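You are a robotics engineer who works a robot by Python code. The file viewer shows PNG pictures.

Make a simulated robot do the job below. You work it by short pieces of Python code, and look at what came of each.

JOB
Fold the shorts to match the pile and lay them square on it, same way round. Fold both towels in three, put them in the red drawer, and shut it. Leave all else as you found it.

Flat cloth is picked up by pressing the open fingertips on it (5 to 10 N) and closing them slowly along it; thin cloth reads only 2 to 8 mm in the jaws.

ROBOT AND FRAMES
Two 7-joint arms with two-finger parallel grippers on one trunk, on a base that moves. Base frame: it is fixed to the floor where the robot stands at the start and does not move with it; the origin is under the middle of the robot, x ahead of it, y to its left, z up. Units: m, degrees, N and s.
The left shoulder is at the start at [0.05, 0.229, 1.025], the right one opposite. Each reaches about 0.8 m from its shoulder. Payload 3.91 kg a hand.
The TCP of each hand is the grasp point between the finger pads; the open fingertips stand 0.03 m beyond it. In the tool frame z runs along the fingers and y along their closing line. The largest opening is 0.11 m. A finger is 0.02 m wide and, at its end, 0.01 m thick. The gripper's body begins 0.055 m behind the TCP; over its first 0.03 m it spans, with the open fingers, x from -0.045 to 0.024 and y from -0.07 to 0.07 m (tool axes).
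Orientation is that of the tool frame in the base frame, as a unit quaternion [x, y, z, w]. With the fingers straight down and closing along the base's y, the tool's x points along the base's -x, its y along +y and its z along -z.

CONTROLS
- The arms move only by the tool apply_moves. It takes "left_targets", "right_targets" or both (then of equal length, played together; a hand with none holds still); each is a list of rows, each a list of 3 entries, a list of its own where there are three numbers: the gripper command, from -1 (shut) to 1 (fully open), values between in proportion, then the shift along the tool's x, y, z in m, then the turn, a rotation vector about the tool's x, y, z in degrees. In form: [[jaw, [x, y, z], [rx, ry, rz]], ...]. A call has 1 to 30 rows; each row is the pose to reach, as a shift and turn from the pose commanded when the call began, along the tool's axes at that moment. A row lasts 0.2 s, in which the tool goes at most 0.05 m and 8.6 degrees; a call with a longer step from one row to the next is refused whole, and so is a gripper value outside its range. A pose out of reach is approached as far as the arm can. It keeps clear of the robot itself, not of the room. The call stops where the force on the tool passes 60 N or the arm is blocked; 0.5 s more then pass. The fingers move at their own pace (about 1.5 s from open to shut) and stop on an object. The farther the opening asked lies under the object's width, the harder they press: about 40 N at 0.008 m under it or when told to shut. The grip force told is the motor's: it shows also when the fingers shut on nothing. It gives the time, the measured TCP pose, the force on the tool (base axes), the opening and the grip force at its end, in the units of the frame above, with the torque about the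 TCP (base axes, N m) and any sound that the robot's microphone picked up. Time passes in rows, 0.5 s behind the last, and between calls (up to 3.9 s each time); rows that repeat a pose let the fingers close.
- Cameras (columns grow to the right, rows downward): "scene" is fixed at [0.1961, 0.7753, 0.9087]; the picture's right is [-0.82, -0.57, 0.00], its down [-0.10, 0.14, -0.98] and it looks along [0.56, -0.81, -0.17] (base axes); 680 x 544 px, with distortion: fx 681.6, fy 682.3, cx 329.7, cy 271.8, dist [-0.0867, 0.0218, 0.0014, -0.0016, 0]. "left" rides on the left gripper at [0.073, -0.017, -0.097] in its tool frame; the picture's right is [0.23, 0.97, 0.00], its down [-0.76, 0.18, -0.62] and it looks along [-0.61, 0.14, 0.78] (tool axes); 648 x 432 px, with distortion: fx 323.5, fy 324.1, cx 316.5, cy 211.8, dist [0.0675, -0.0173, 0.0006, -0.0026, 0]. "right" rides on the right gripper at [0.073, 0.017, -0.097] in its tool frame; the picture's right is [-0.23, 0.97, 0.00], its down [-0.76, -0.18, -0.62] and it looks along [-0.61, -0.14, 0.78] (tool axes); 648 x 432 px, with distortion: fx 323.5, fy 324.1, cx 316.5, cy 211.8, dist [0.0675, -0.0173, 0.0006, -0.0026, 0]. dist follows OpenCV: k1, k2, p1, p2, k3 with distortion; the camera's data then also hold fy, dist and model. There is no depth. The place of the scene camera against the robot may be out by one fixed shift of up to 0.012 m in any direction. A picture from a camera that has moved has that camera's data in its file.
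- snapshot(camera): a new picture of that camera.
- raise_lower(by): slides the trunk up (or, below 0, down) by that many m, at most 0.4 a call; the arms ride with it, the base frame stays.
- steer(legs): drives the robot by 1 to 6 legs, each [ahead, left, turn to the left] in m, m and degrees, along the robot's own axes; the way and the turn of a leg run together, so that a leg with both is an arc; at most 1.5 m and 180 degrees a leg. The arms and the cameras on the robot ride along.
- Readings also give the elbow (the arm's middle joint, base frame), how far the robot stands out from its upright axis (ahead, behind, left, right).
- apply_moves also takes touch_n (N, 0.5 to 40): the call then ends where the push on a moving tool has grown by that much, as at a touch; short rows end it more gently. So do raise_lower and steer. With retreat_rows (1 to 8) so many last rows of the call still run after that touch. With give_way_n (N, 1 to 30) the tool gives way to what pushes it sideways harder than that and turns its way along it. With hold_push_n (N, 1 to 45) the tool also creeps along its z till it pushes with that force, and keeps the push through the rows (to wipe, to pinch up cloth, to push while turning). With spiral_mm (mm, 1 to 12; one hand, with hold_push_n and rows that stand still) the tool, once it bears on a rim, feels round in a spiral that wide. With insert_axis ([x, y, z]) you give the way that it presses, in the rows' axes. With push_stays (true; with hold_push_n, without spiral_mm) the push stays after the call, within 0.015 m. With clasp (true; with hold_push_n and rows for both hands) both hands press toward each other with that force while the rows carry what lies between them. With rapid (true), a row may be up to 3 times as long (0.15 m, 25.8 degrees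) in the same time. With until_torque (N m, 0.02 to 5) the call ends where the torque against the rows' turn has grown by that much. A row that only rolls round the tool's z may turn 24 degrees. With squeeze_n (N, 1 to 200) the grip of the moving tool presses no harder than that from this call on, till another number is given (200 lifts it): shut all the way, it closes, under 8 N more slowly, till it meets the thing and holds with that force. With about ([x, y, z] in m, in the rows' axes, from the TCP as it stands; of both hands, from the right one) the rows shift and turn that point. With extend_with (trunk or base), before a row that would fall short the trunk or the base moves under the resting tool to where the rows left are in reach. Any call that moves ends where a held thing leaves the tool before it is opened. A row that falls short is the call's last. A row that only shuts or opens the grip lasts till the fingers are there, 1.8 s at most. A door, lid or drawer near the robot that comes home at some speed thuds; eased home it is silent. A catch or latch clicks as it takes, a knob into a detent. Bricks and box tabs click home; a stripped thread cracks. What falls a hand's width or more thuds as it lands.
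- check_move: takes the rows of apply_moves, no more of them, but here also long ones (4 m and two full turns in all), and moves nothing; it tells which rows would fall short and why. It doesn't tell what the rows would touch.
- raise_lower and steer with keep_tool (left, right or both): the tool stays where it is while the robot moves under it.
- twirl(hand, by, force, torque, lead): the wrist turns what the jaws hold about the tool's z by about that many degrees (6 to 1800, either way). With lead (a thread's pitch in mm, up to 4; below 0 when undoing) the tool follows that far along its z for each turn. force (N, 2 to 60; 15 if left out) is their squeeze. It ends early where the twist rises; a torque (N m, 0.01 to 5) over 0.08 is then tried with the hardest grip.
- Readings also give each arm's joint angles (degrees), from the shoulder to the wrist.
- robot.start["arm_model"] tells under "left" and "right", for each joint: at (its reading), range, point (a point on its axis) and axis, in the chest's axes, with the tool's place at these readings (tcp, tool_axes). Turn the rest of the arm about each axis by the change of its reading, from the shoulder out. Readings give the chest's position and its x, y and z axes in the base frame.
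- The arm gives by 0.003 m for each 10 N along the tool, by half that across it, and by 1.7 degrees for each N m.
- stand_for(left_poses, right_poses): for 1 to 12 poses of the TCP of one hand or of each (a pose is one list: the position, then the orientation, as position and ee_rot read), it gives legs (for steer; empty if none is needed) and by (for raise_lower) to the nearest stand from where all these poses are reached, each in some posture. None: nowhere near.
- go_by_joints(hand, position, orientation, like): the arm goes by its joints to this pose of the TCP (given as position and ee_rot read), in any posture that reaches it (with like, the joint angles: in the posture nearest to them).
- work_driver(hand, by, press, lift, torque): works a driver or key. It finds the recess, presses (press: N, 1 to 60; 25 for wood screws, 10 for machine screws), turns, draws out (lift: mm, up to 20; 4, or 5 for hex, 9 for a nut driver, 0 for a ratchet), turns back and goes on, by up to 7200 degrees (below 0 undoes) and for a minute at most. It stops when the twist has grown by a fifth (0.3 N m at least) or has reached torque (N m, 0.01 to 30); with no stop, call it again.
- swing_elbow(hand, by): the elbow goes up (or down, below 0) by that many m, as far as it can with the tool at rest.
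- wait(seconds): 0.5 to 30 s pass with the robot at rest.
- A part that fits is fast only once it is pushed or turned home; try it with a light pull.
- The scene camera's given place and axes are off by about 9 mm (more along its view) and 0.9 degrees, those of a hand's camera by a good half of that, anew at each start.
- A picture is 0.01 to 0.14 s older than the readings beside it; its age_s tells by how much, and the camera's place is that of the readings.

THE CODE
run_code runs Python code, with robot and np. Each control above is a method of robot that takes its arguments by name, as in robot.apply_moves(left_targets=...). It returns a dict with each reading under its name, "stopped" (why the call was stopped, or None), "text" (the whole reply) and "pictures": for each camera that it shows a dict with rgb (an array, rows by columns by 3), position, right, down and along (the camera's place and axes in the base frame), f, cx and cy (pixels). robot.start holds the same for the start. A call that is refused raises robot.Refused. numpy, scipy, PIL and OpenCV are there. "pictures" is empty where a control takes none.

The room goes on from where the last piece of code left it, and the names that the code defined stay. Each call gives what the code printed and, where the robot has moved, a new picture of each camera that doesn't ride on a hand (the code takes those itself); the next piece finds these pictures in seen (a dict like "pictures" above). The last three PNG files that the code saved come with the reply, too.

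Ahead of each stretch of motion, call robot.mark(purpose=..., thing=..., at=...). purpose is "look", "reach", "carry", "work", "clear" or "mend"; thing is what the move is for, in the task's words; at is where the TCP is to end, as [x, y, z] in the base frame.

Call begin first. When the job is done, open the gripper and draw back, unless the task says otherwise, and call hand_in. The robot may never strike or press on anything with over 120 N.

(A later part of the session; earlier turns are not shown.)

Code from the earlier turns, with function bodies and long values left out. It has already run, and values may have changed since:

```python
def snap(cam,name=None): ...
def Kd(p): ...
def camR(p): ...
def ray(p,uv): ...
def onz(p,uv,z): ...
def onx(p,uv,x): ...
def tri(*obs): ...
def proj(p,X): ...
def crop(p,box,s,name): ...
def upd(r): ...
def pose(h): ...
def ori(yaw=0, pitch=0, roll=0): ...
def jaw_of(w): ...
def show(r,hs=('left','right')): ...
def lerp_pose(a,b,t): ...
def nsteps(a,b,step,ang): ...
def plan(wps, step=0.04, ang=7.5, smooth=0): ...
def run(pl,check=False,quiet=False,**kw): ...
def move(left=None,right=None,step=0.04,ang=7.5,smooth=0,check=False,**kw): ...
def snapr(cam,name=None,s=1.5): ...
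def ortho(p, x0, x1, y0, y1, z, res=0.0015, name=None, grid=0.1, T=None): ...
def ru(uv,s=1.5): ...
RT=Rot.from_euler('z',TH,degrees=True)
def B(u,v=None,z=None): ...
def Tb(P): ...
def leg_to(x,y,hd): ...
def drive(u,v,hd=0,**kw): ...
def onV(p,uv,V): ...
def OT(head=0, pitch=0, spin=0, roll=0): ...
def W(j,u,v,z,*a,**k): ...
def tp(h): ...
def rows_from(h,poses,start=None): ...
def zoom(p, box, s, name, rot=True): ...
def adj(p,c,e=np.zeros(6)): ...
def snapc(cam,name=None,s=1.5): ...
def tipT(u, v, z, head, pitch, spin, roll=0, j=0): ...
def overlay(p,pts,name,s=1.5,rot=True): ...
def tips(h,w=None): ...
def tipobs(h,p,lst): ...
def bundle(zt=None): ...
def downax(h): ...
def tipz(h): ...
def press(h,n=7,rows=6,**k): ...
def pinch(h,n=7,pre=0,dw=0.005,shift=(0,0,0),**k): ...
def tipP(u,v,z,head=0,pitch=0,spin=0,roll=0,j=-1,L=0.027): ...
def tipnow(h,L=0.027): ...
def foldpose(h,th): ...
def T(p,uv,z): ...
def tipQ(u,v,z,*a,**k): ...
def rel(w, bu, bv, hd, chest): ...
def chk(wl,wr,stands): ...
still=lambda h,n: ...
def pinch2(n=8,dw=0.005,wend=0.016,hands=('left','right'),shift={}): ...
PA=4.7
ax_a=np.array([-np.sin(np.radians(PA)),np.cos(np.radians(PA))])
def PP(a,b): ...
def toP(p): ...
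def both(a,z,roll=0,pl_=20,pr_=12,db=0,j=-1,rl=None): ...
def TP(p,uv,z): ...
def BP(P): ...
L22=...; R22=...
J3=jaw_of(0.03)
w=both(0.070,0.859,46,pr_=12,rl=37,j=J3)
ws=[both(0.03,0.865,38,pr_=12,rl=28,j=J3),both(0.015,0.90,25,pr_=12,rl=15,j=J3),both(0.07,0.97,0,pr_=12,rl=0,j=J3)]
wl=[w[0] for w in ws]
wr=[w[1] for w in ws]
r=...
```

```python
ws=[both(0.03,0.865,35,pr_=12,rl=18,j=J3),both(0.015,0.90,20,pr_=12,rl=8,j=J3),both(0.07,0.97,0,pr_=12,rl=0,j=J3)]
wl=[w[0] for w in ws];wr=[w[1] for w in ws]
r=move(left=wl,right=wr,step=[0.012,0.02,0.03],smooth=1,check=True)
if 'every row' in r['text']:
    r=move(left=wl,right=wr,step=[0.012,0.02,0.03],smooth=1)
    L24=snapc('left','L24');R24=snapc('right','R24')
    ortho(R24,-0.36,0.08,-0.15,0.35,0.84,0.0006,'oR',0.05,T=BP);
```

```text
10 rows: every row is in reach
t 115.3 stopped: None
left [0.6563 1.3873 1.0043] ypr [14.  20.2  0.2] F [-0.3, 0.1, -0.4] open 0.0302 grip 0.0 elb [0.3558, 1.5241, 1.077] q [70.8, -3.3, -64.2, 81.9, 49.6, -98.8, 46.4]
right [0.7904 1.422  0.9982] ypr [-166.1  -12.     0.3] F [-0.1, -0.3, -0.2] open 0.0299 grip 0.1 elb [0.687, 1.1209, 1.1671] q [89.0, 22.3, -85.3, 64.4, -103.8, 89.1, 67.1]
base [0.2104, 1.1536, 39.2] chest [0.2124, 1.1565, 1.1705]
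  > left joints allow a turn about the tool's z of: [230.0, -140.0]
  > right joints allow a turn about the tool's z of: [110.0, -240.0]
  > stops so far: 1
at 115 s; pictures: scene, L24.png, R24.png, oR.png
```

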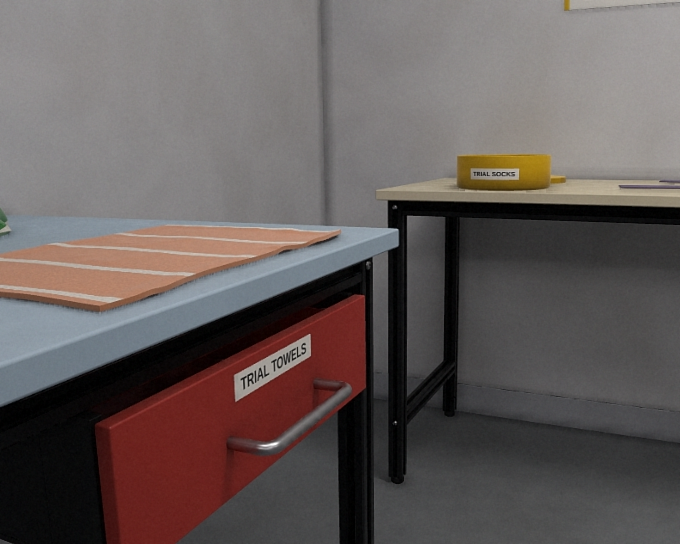

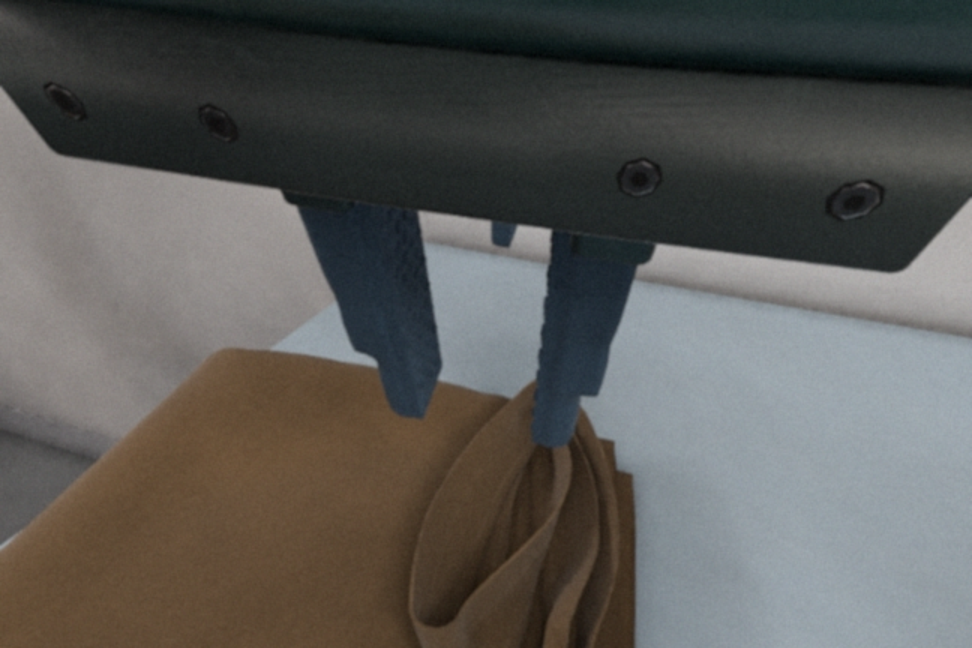

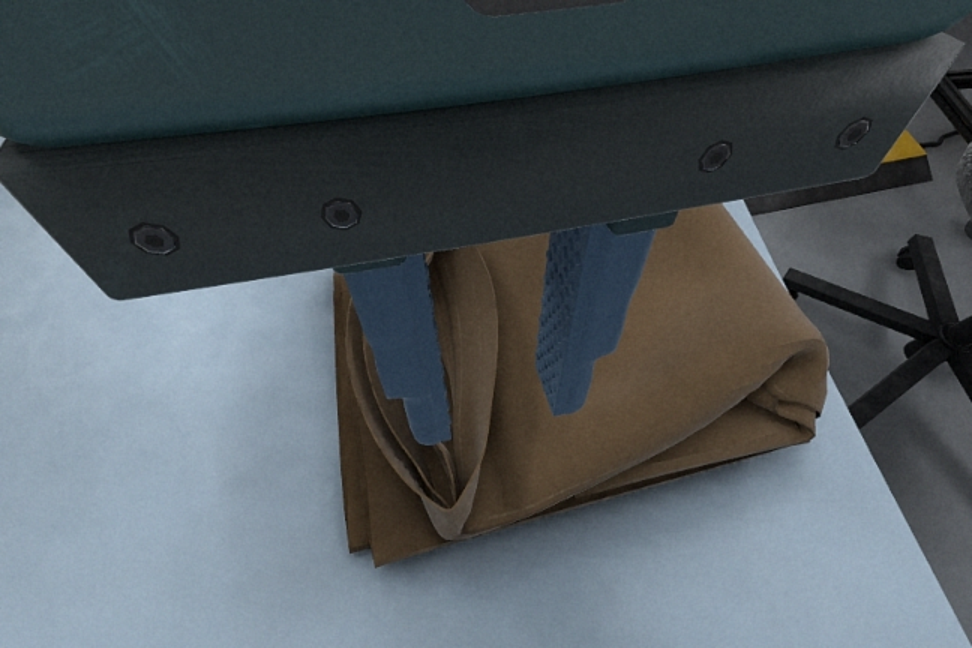

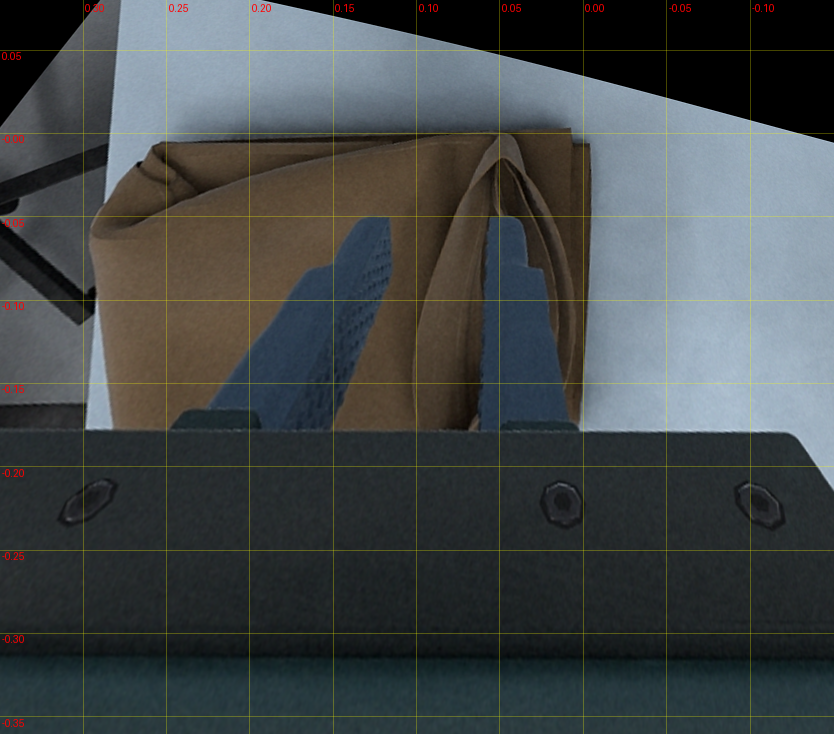

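```python
print('loop top',toP(Tb(tri((L24,ru((222,350))),(R24,ru((818,342))))[0])))
robot.mark(purpose='work',thing='shorts: smooth the waistband down',at=list(both(-0.01,0.84,5)[1][1]))
J0=jaw_of(0.014)
def both2(a,z,roll,rl,j=J0):
    return tipQ(*PP(a,0.162),z+0.006,PA,20,0,rl,j=j),tipQ(*PP(a,0.038),z,PA,12,-180,roll,j=j)
ws=[both2(0.15,0.89,10,8),both2(0.14,0.853,12,8),both2(0.08,0.845,12,8),both2(0.0,0.838,12,5),both2(-0.025,0.85,10,3),both2(0.03,0.98,0,0)]
wl=[w[0] for w in ws];wr=[w[1] for w in ws]
st=[0.04,0.02,0.015,0.015,0.02,0.04]
r=move(left=wl,right=wr,step=st,check=True)
if 'every row' in r['text']:
    r=move(left=wl,right=wr,step=st)
    L25=snapc('left','L25');R25=snapc('right','R25')
    ortho(R25,-0.36,0.08,-0.15,0.35,0.84,0.0006,'oR',0.05,T=BP);
```

```text
loop top [0.2595 0.0489 0.8815]
22 rows: every row is in reach
t 120.4 stopped: None
left [0.6639 1.3484 1.0143] ypr [14.2 20.  -0.1] F [-0.3, 0.0, -0.5] open 0.0135 grip 0.1 elb [0.3741, 1.4953, 1.081] q [71.3, -9.6, -63.6, 78.8, 47.9, -100.9, 48.6]
right [0.7881 1.3794 1.0105] ypr [-165.7  -11.8   -0.1] F [0.3, -0.4, -0.2] open 0.014 grip 0.1 elb [0.6999, 1.0739, 1.1701] q [89.6, 31.3, -84.4, 76.2, -102.7, 90.9, 69.3]
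base [0.2104, 1.1536, 39.2] chest [0.2123, 1.1567, 1.1699]
  > left joints allow a turn about the tool's z of: [230.0, -120.0]
  > right joints allow a turn about the tool's z of: [100.0, -240.0]
  > stops so far: 1
at 120 s; pictures: scene, L25.png, R25.png, oR.png
```

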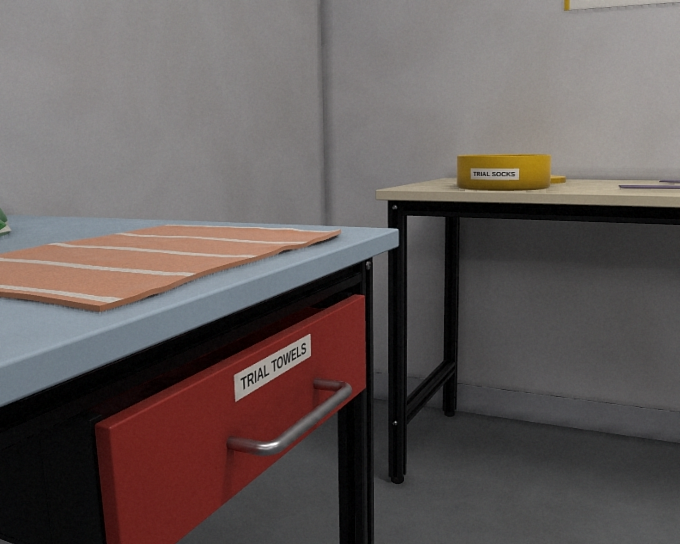

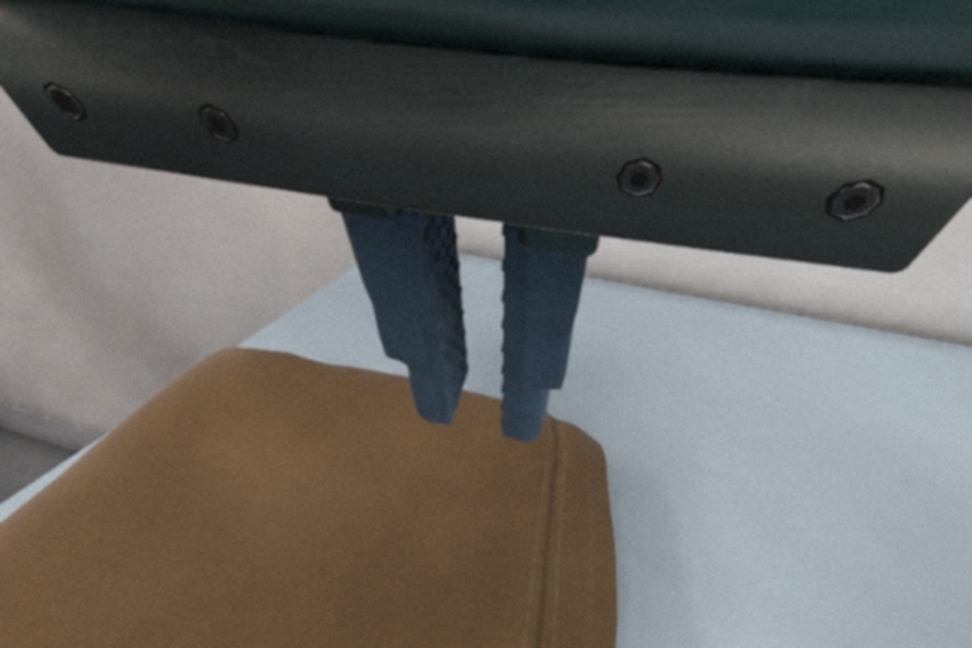

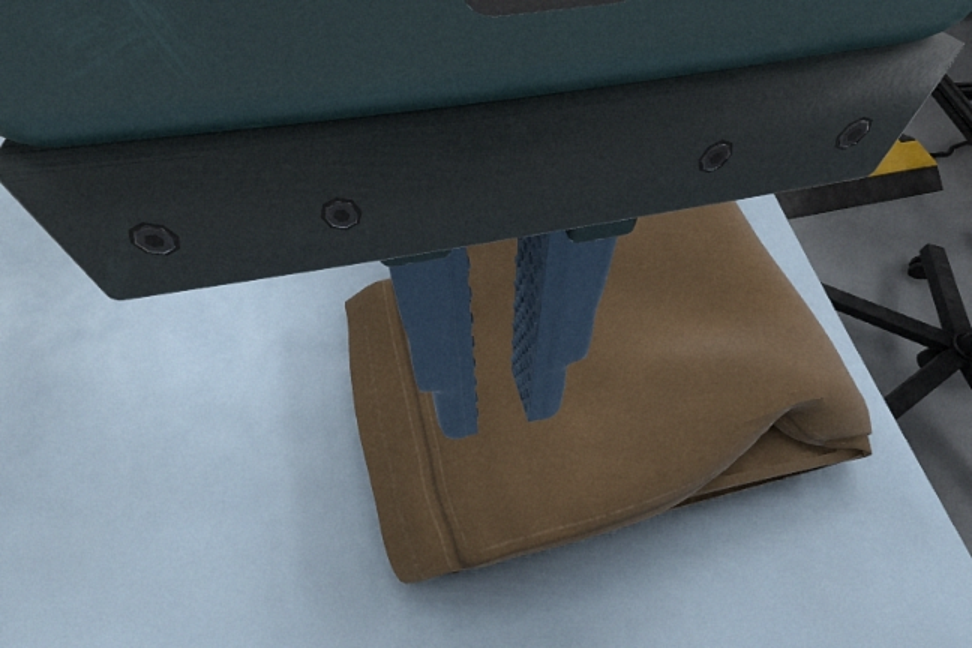

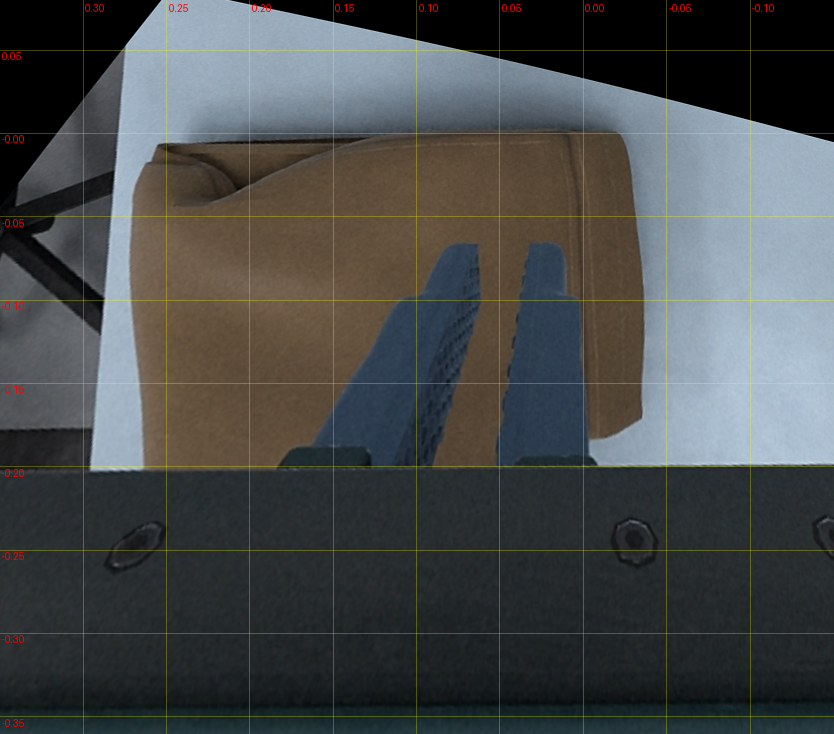

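```python
print('spine corner',toP(Tb(tri((L25,ru((604,450))),(R25,ru((403,580))))[0])),'seam at spine',toP(Tb(tri((L25,ru((556,419))),(R25,ru((463,566))))[0])))
def finger_pose(h,a,b,z,roll,w,pitch,side=+1,j=None):
    # pose with the inner edge of the fingertip on the +a side (side=+1) at (a,b,z)
    Rr=OT(PA,pitch,0 if h=='left' else -180,roll);y=Rr.apply([0,1,0]);aa=RT.apply(np.r_[ax_a,0])
    if y@aa<0:y=-y
    return (jaw_of(w) if j is None else j,B(*PP(a,b),z)-Rr.apply([0,0,0.03])-side*y*w/2,Rr)
def fp2(a,z,roll,w,j=None,bl=0.16,br=0.027): return finger_pose('left',a,bl,z+0.006,roll,w,20,j=j),finger_pose('right',a,br,z,roll,w,12,j=j)
ws=[fp2(0.0,0.90,28,0.08),fp2(0.022,0.84,28,0.08),fp2(0.022,0.84,28,0.008),both(0.12,1.0,20),both(0.05,1.19,15),both(0.05,1.30,15),both(0.2,1.15,25),both(0.27,1.06,42,pr_=16,rl=32),both(0.04,0.855,45,rl=35)]
for bu,bv,hd in[(-0.22,1.14,30),(-0.21,1.16,28)]:
    chk([w[0] for w in ws],[w[1] for w in ws],[(bu,bv,hd,1.17)]*5+[(bu,bv,hd,1.26)]*2+[(bu,bv,hd,1.26)]*2)
```

```text
spine corner [-0.0256  0.001   0.8248] seam at spine [ 0.0093 -0.0005  0.8432]
right hand would fall short: row 7, 8, 9 (row 7: the arm is stretched; short by 0.079 m and 4.0 degrees; another posture of the arm reaches the last pose; with extend_with the robot looks for a place from which the rows are in reach)
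right hand would fall short: row 7, 8 (row 7: the arm is stretched; short by 0.02 m and 1.0 degrees; another posture of the arm reaches the last pose; with extend_with the robot looks for a place from which the rows are in reach)
at 120 s; pictures: scene
```

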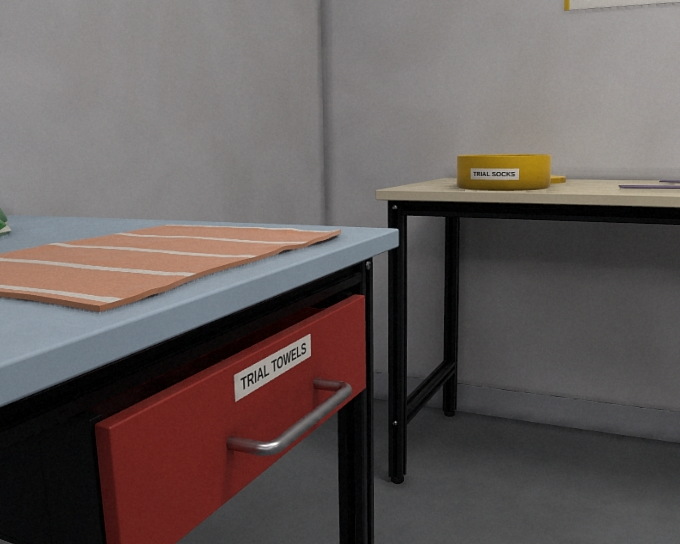

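```python
ws=[fp2(0.0,0.90,26,0.08),fp2(0.022,0.84,26,0.08),fp2(0.022,0.84,26,0.008),both(0.12,1.0,20),both(0.05,1.19,15),both(0.05,1.30,15,pr_=15),both(0.19,1.15,24,pr_=16),both(0.27,1.06,42,pr_=16,rl=32),both(0.04,0.855,45,rl=30)]
for bu,bv,hd in[(-0.21,1.20,30),(-0.21,1.22,30),(-0.21,1.21,26)]:
    chk([w[0] for w in ws],[w[1] for w in ws],[(bu,bv,hd,1.17)]*5+[(bu,bv,hd,1.25)]*2+[(bu,bv,hd,1.25)]*2)
```

```text
every row is in reach
left hand would fall short: row 1, 2 (row 1: joint 2 at its end (1 is at the shoulder); short by 0.018 m and 4.0 degrees; another posture of the arm reaches the last pose; with extend_with the robot looks for a place from which the rows are in reach)
every row is in reach
at 120 s; pictures: scene
```

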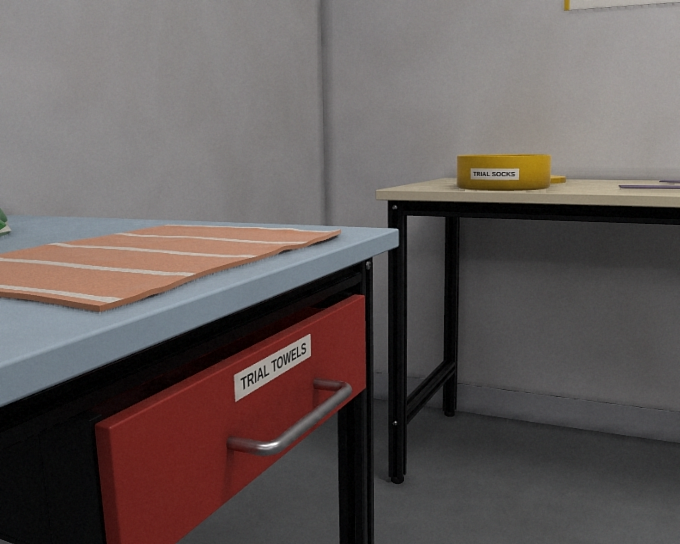

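```python
robot.mark(purpose='mend',thing='shorts: take the waistband again to lay them square',at=list(fp2(0.022,0.84,26,0.08)[1][1]))
r=drive(-0.21,1.20,28)
w=fp2(0.012,0.885,26,0.08)
r=move(left=[w[0]],right=[w[1]],step=0.03,check=True)
if 'every row' in r['text']:
    r=move(left=[w[0]],right=[w[1]],step=0.03)
    L26=snapc('left','L26');R26=snapc('right','R26')
```

```text
t 121.8 stopped: None
left [0.7019 1.2954 1.0139] ypr [12.4 19.9  0. ] F [-0.1, 0.0, -0.4] open 0.0135 grip 0.1 elb [0.4171, 1.4512, 1.0812] q [71.3, -9.6, -63.7, 78.9, 47.9, -100.9, 48.7]
right [0.8272 1.3223 1.0093] ypr [-167.5  -11.8   -0.1] F [0.3, -0.2, 0.0] open 0.014 grip 0.1 elb [0.73, 1.0201, 1.1701] q [89.5, 31.2, -84.4, 76.3, -102.7, 90.8, 69.4]
base [0.2452, 1.1166, 37.4] chest [0.2447, 1.1177, 1.1701]
  > stops so far: 1
base in table frame [-0.2065  1.2007  0.    ]
4 rows: every row is in reach
t 123.6 stopped: None
left [0.6882 1.2866 0.8993] ypr [14.2 19.9 26. ] F [0.2, -0.1, -0.1] open 0.0801 grip 0.1 elb [0.427, 1.3899, 1.0539] q [65.5, -19.7, -83.6, 64.6, 32.5, -105.1, 58.7]
right [0.8191 1.3177 0.8946] ypr [-166.1  -11.9  -26. ] F [0.4, -0.6, 1.0] open 0.0803 grip 0.0 elb [0.7232, 0.941, 1.0909] q [69.5, 44.3, -79.0, 85.5, -102.5, 57.0, 60.6]
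base [0.2453, 1.1164, 37.4] chest [0.2446, 1.1176, 1.1701]
  > left joints allow a turn about the tool's z of: [240.0, -60.0]
  > right joints allow a turn about the tool's z of: [110.0, -230.0]
  > stops so far: 1
at 124 s; pictures: scene, L26.png, R26.png
```

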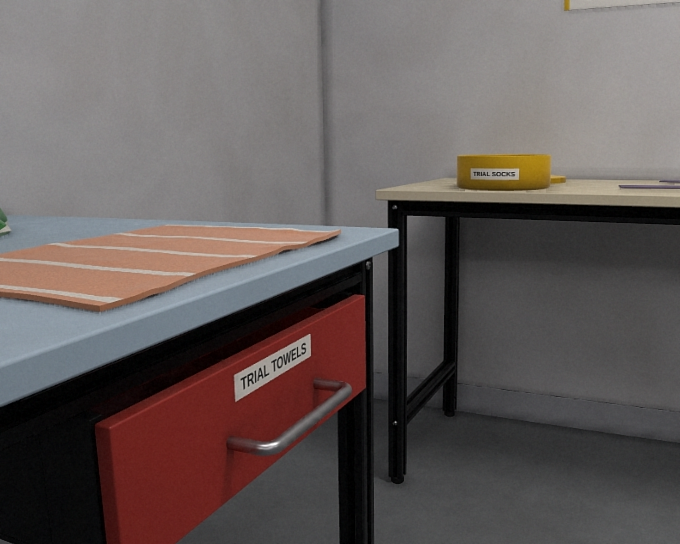

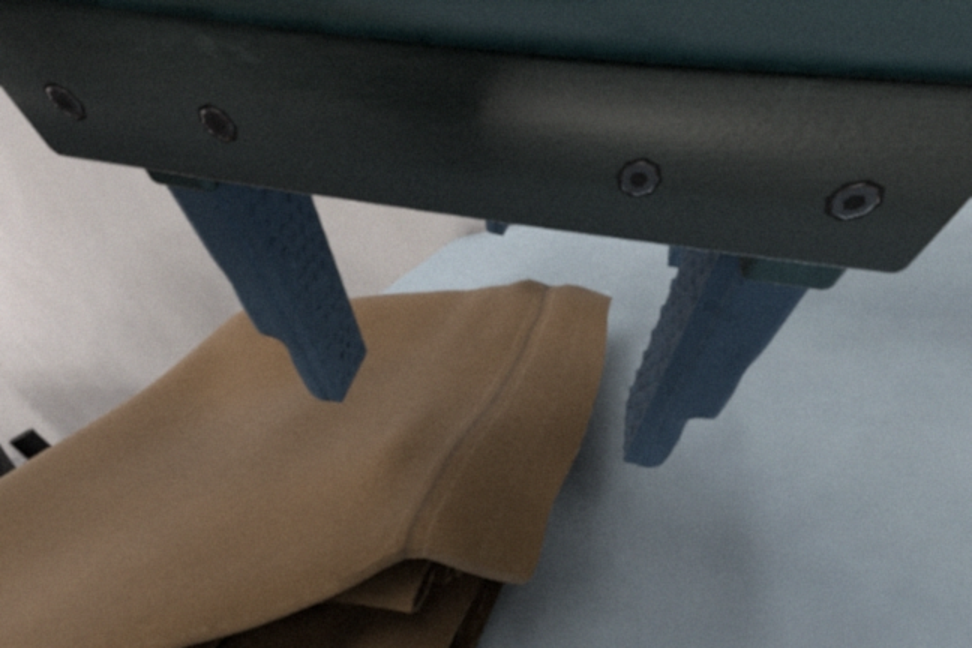

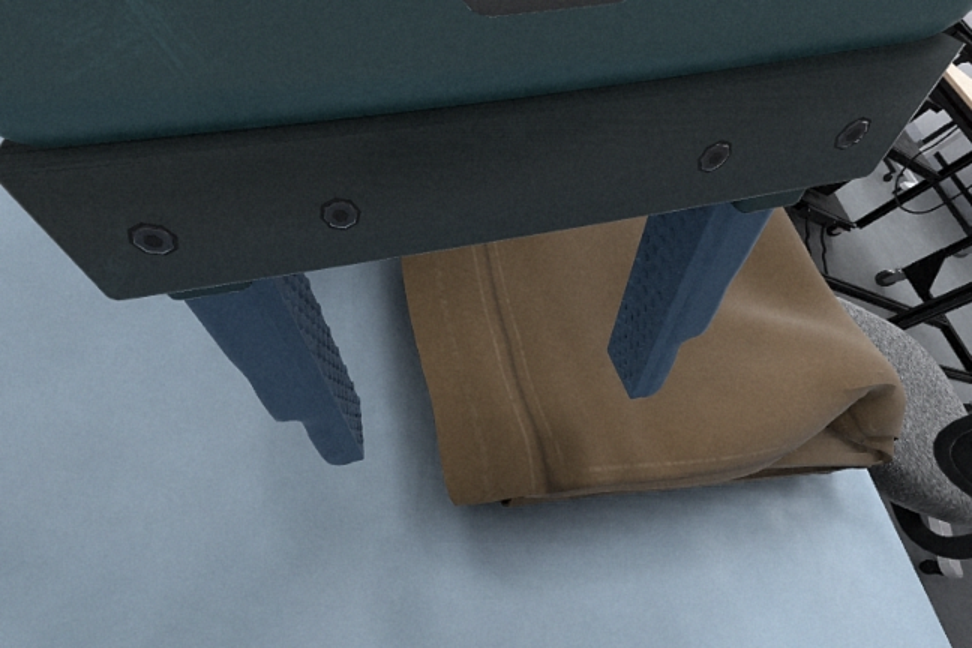

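```python
zoom(L26,(270,498,570,648),6,'c1')
for z in (0.82,0.826,0.832,0.84,0.848):
    print(z,'top corner',TP(L26,(528,583),z),'top seam',TP(L26,(410,558),z),'lower corner',TP(L26,(414,611),z),'lower edge',TP(L26,(432,565),z))
print('top corner',toP(Tb(tri((L26,ru((528,583))),(R25,ru((346,302))))[0])),'spine corner',toP(Tb(tri((L26,ru((610,297))),(R26,ru((453,503))),(R25,ru((403,580))))[0])))
overlay(L26,[B(*PP(a,b),z) for a,b,z in[(0,0.19,0.825),(0,0.15,0.825),(0,0.1,0.825),(0.043,0.193,0.825),(-0.012,0.19,0.81)]],'L26')
```

```text
0.82 top corner [-0.0249  0.1727  0.82  ] top seam [0.022  0.1694 0.82  ] lower corner [0.0095 0.1865 0.82  ] lower edge [0.0116 0.171  0.82  ]
0.826 top corner [-0.0283  0.1766  0.826 ] top seam [0.0164 0.1735 0.826 ] lower corner [0.0045 0.1898 0.826 ] lower edge [0.0064 0.175  0.826 ]
0.832 top corner [-0.0317  0.1805  0.832 ] top seam [0.0107 0.1776 0.832 ] lower corner [-0.0006  0.193   0.832 ] lower edge [0.0013 0.179  0.832 ]
0.84 top corner [-0.0363  0.1857  0.84  ] top seam [0.0032 0.183  0.84  ] lower corner [-0.0073  0.1974  0.84  ] lower edge [-0.0056  0.1843  0.84  ]
0.848 top corner [-0.0408  0.191   0.848 ] top seam [-0.0044  0.1885  0.848 ] lower corner [-0.0141  0.2017  0.848 ] lower edge [-0.0125  0.1897  0.848 ]
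top corner [-0.0333  0.1781  0.83  ] spine corner [-0.0225  0.0006  0.8295]
at 124 s; pictures: c1.png, L26.png
```

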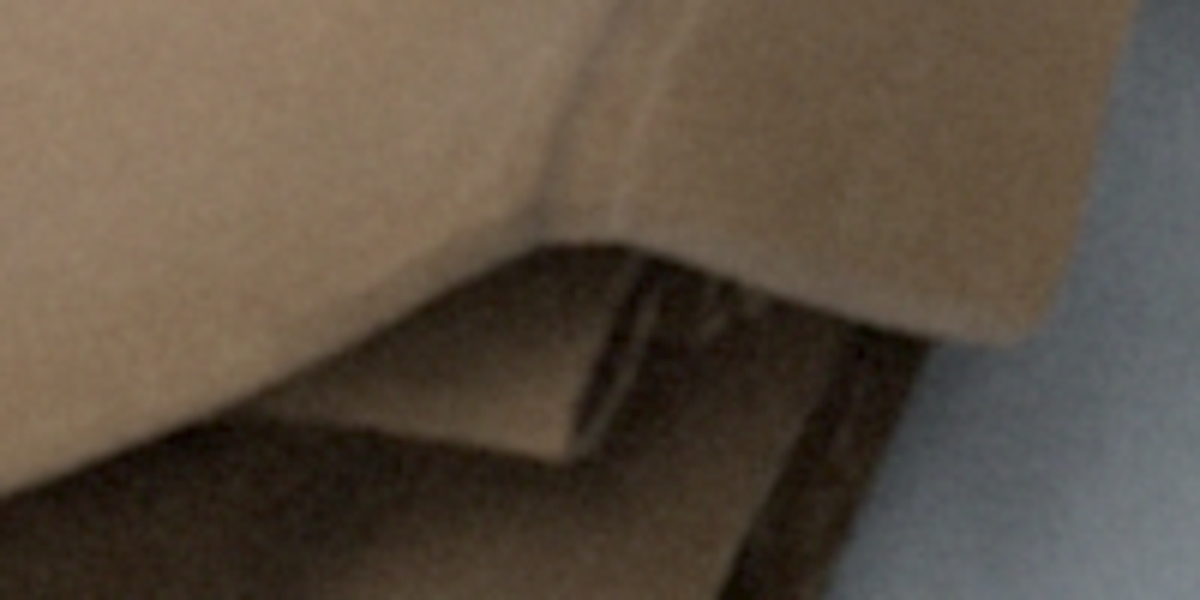

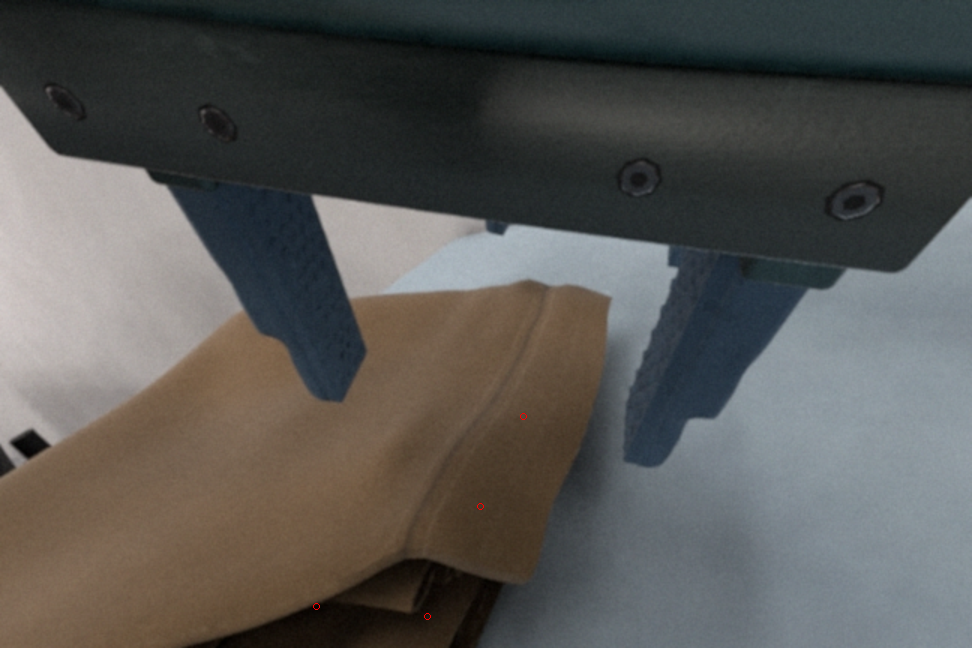

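```python
w=fp2(0.028,0.846,15,0.08,bl=0.153,br=0.022)
r=move(left=[w[0]],right=[w[1]],step=0.015,check=True)
if 'every row' in r['text']:
    r=move(left=[w[0]],right=[w[1]],step=0.015)
    r=upd(robot.apply_moves(left_targets=still('left',7),right_targets=still('right',7),hold_push_n=5));show(r)
    for h in('left','right'): print(h,[toP(Tb(t)) for t in tips(h)])
    L27=snapc('left','L27');R27=snapc('right','R27')
```

```text
3 rows: every row is in reach
t 124.8 stopped: None
left [0.688  1.3048 0.8702] ypr [13.8 20.  14.8] F [0.3, 0.2, -0.1] open 0.0801 grip 0.1 elb [0.4039, 1.4319, 1.033] q [62.2, -10.7, -81.4, 72.0, 34.9, -94.9, 56.8]
right [0.8165 1.3378 0.8639] ypr [-165.9  -12.4  -14.8] F [0.4, -0.6, 0.7] open 0.0803 grip 0.0 elb [0.7222, 0.9917, 1.088] q [71.5, 34.9, -84.0, 77.8, -109.4, 63.8, 66.4]
base [0.2453, 1.1163, 37.3] chest [0.2446, 1.1174, 1.1708]
  > left joints allow a turn about the tool's z of: [240.0, -130.0]
  > right joints allow a turn about the tool's z of: [110.0, -240.0]
  > stops so far: 1
t 126.6 stopped: None
left [0.691  1.3087 0.8594] ypr [13.8 20.1 15. ] F [-0.9, -1.2, 4.7] open 0.0801 grip 0.8 elb [0.403, 1.4289, 1.03] q [61.4, -10.9, -81.9, 70.0, 34.2, -93.1, 56.1]
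right [0.8179 1.3402 0.8571] ypr [-165.9  -12.3  -14.9] F [0.3, -0.4, 1.1] open 0.0803 grip 0.1 elb [0.7209, 0.9949, 1.0849] q [70.9, 34.2, -84.0, 76.4, -109.6, 63.0, 65.8]
base [0.2453, 1.1164, 37.3] chest [0.2442, 1.1174, 1.1709]
  > left joints allow a turn about the tool's z of: [240.0, -140.0]
  > right joints allow a turn about the tool's z of: [110.0, -240.0]
  > stops so far: 1
left [array([-0.0466,  0.1325,  0.8259]), array([0.0308, 0.1394, 0.8453]), array([-0.0465,  0.1513,  0.819 ]), array([0.0309, 0.1581, 0.8385])]
right [array([0.0308, 0.0304, 0.8367]), array([-0.0468,  0.0258,  0.8166]), array([0.0309, 0.0109, 0.841 ]), array([-0.0467,  0.0063,  0.8208])]
at 127 s; pictures: scene, L27.png, R27.png
```

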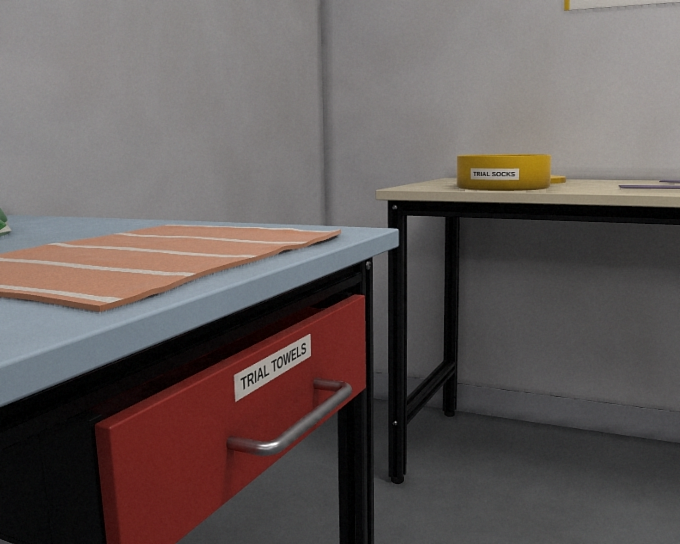

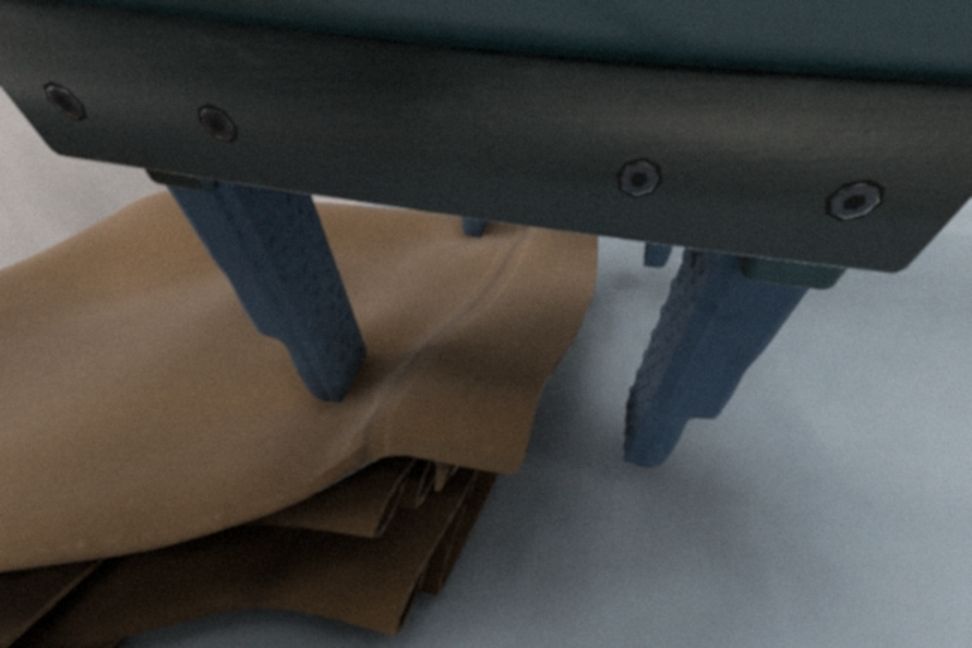

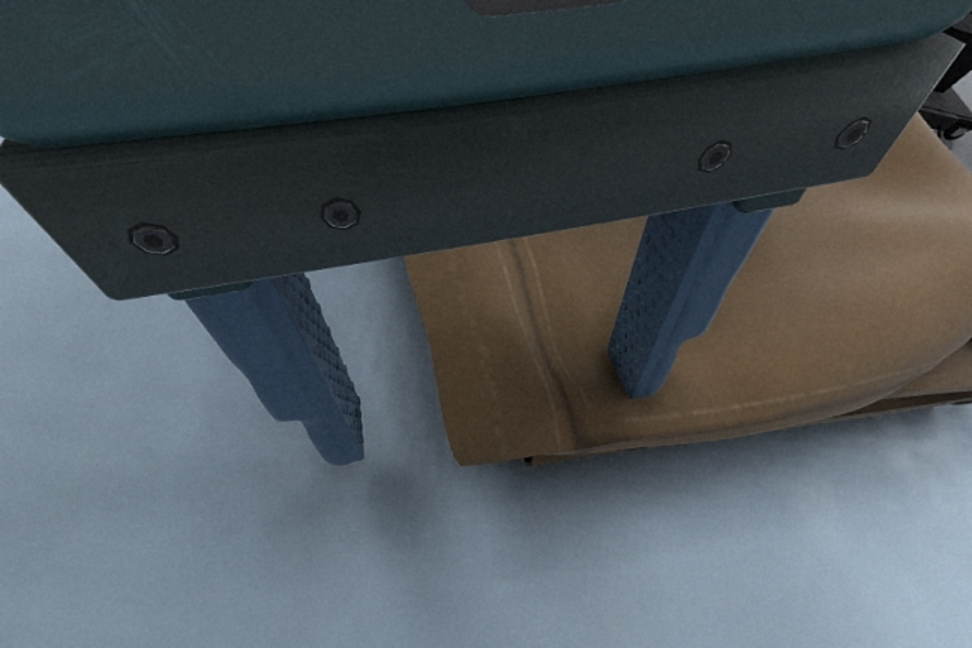

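```python
zoom(L27,(300,420,540,600),7,'c1')
for b in (0.16,0.17,0.18):
    o,v=ray(L27,ru((439,490)));o2=toP(Tb(o));e=toP(Tb(o+v))-o2;print(b,o2+e*(b-o2[1])/e[1])
print(toP(Tb(tri((L27,ru((439,490))),(L26,ru((448,581))))[0])))
print('pile corner',toP(Tb(tri((L27,ru((378,537))),(L26,ru((414,611))))[0])))
```

```text
0.16 [0.006  0.16   0.8091]
0.17 [-0.0012  0.17    0.8207]
0.18 [-0.0084  0.18    0.8324]
[-0.0163  0.1907  0.8444]
pile corner [0.004  0.1901 0.8266]
at 127 s; pictures: c1.png
```

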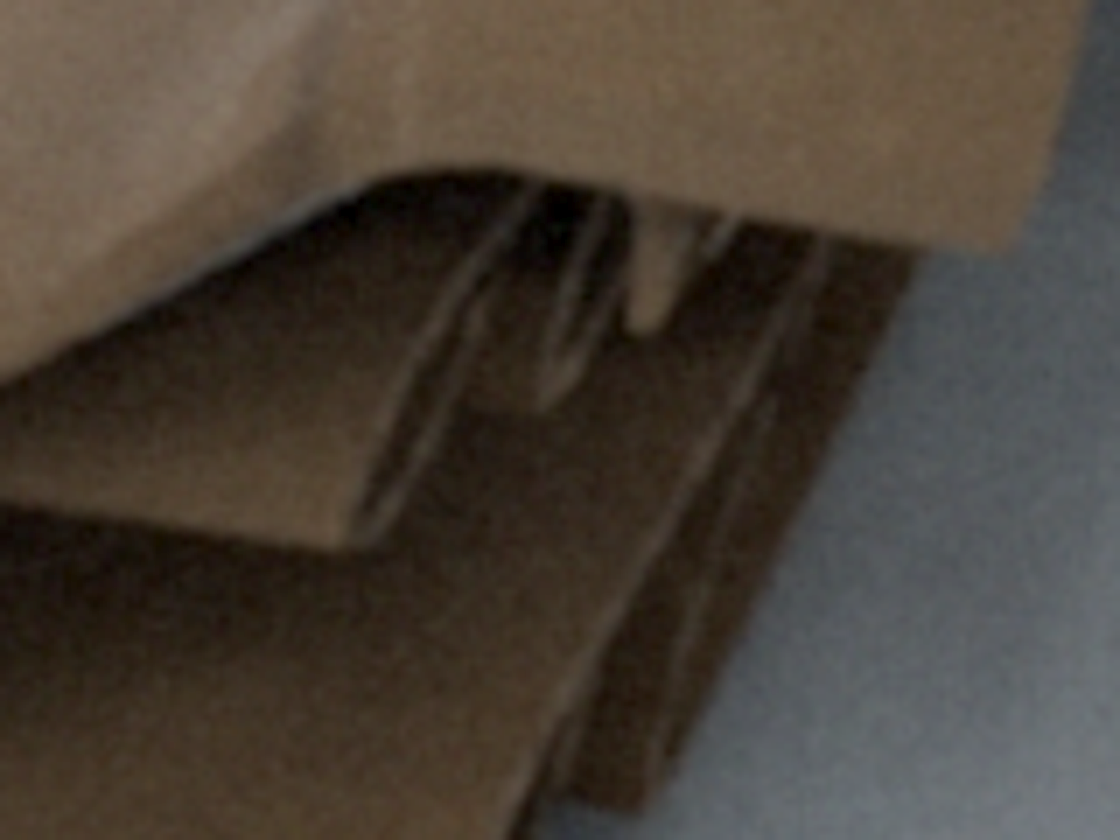

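```python
def inner_tip(h):
    t=[toP(Tb(x)) for x in tips(h)];t.sort(key=lambda q:-q[0]);return (t[0]+t[1])/2
IL,IR=inner_tip('left'),inner_tip('right')-[0,0,0.003];print(IL,IR)
def sc(w,roll,j=None): return finger_pose('left',*IL,roll,w,20,j=j),finger_pose('right',*IR,roll,w,12.3,j=j)
def seq(lst): 
    ws=[sc(*x) for x in lst];return {'left':[w[0] for w in ws],'right':[w[1] for w in ws]}
r=run(seq([(0.075,15.5),(0.07,16),(0.064,17),(0.058,18),(0.053,19.5),(0.048,21),(0.043,22)]))
L28=snapc('left','L28');R28=snapc('right','R28')
```

```text
[0.0309 0.1487 0.8419] [0.0308 0.0206 0.8359]
t 128.3 stopped: None
left [0.6878 1.3223 0.86  ] ypr [14.  19.9 22.3] F [1.1, -1.4, 4.2] open 0.0424 grip 0.0 elb [0.4089, 1.4219, 1.035] q [62.5, -12.7, -84.2, 67.0, 32.0, -97.4, 57.0]
right [0.8137 1.3544 0.8554] ypr [-165.8  -12.4  -22.1] F [0.6, -0.9, 1.5] open 0.0429 grip 1.1 elb [0.7179, 0.9889, 1.0751] q [68.3, 34.9, -81.6, 76.3, -107.5, 56.7, 62.6]
base [0.2453, 1.1163, 37.3] chest [0.2444, 1.1173, 1.1708]
  > left joints allow a turn about the tool's z of: [240.0, -130.0]
  > right joints allow a turn about the tool's z of: [110.0, -230.0]
  > stops so far: 1
at 128 s; pictures: scene, L28.png, R28.png
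```

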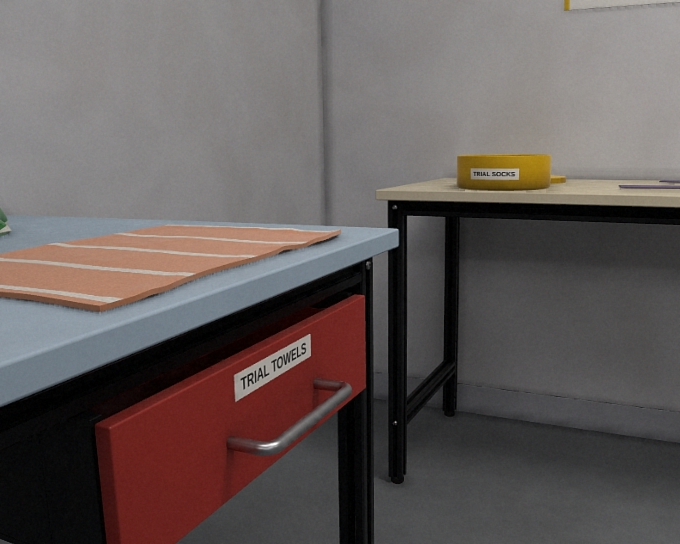

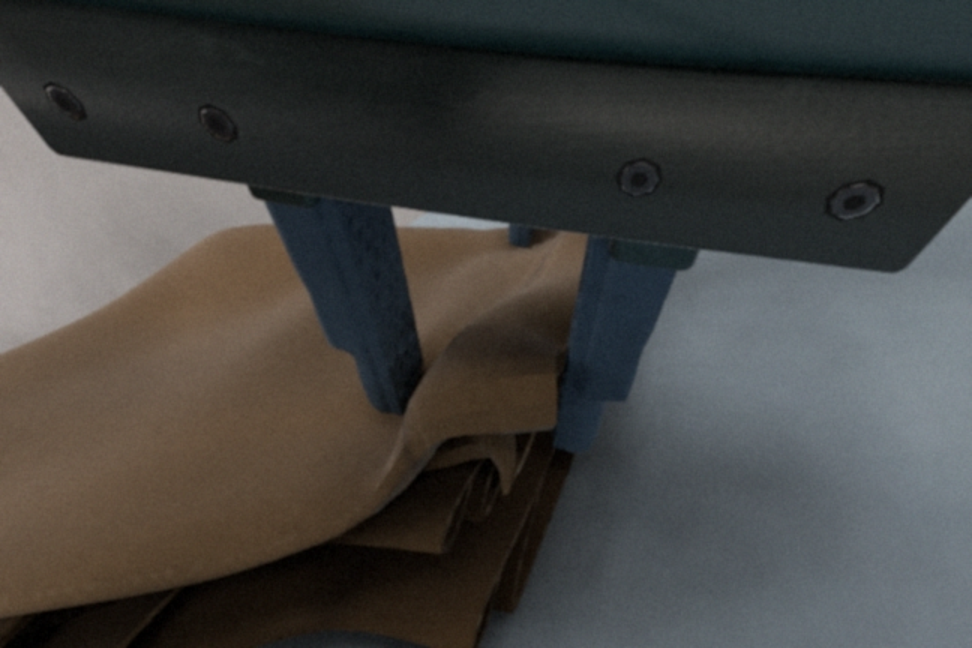

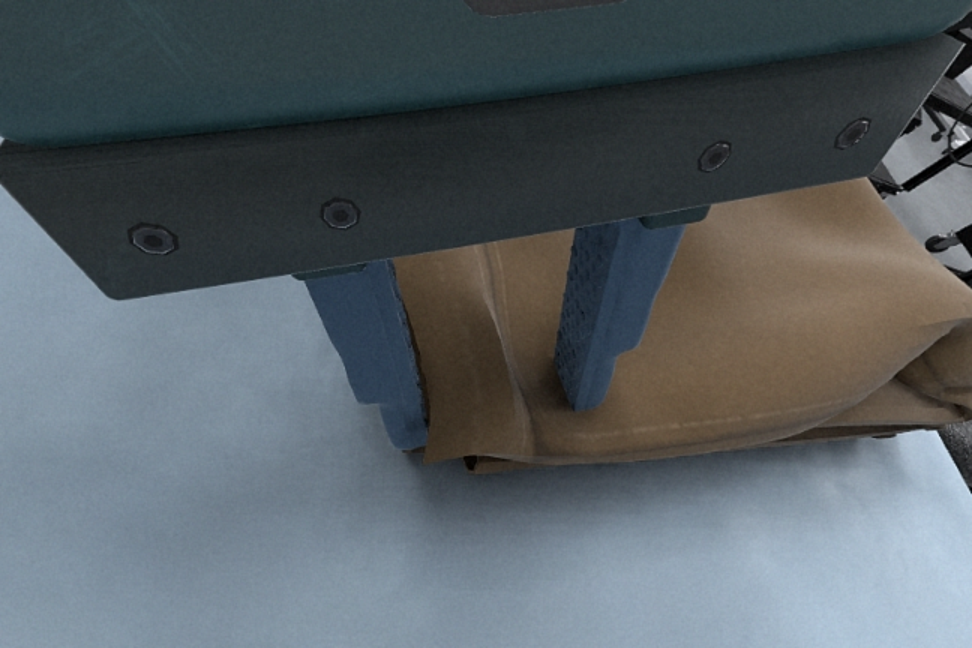

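```python
IL=inner_tip('left');IR=inner_tip('right')-[0,0,0.003]
r=run(seq([(0.038,22),(0.038,18),(0.034,14),(0.030,12),(0.026,12),(0.021,13),(0.016,15),(0.008,15,-1),(0.008,15,-1),(0.008,15,-1)]))
L29=snapc('left','L29');R29=snapc('right','R29')
```

```text
t 130.6 stopped: None
left [0.6814 1.3397 0.8715] ypr [13.7 20.8 14.7] F [3.2, -2.2, 8.0] open 0.006 grip 32.5 elb [0.3898, 1.4581, 1.0291] q [61.9, -5.0, -79.9, 76.3, 34.5, -94.2, 54.6]
right [0.8075 1.3723 0.8658] ypr [-166.4  -12.3  -15.5] F [-0.5, -4.7, 10.8] open 0.007 grip 34.2 elb [0.717, 1.024, 1.0852] q [71.8, 28.9, -83.5, 72.4, -109.9, 64.0, 67.2]
base [0.2453, 1.1163, 37.3] chest [0.2435, 1.1166, 1.1709]
  > left joints allow a turn about the tool's z of: [240.0, -150.0]
  > right joints allow a turn about the tool's z of: [110.0, -240.0]
  > stops so far: 1
at 131 s; pictures: scene, L29.png, R29.png
```

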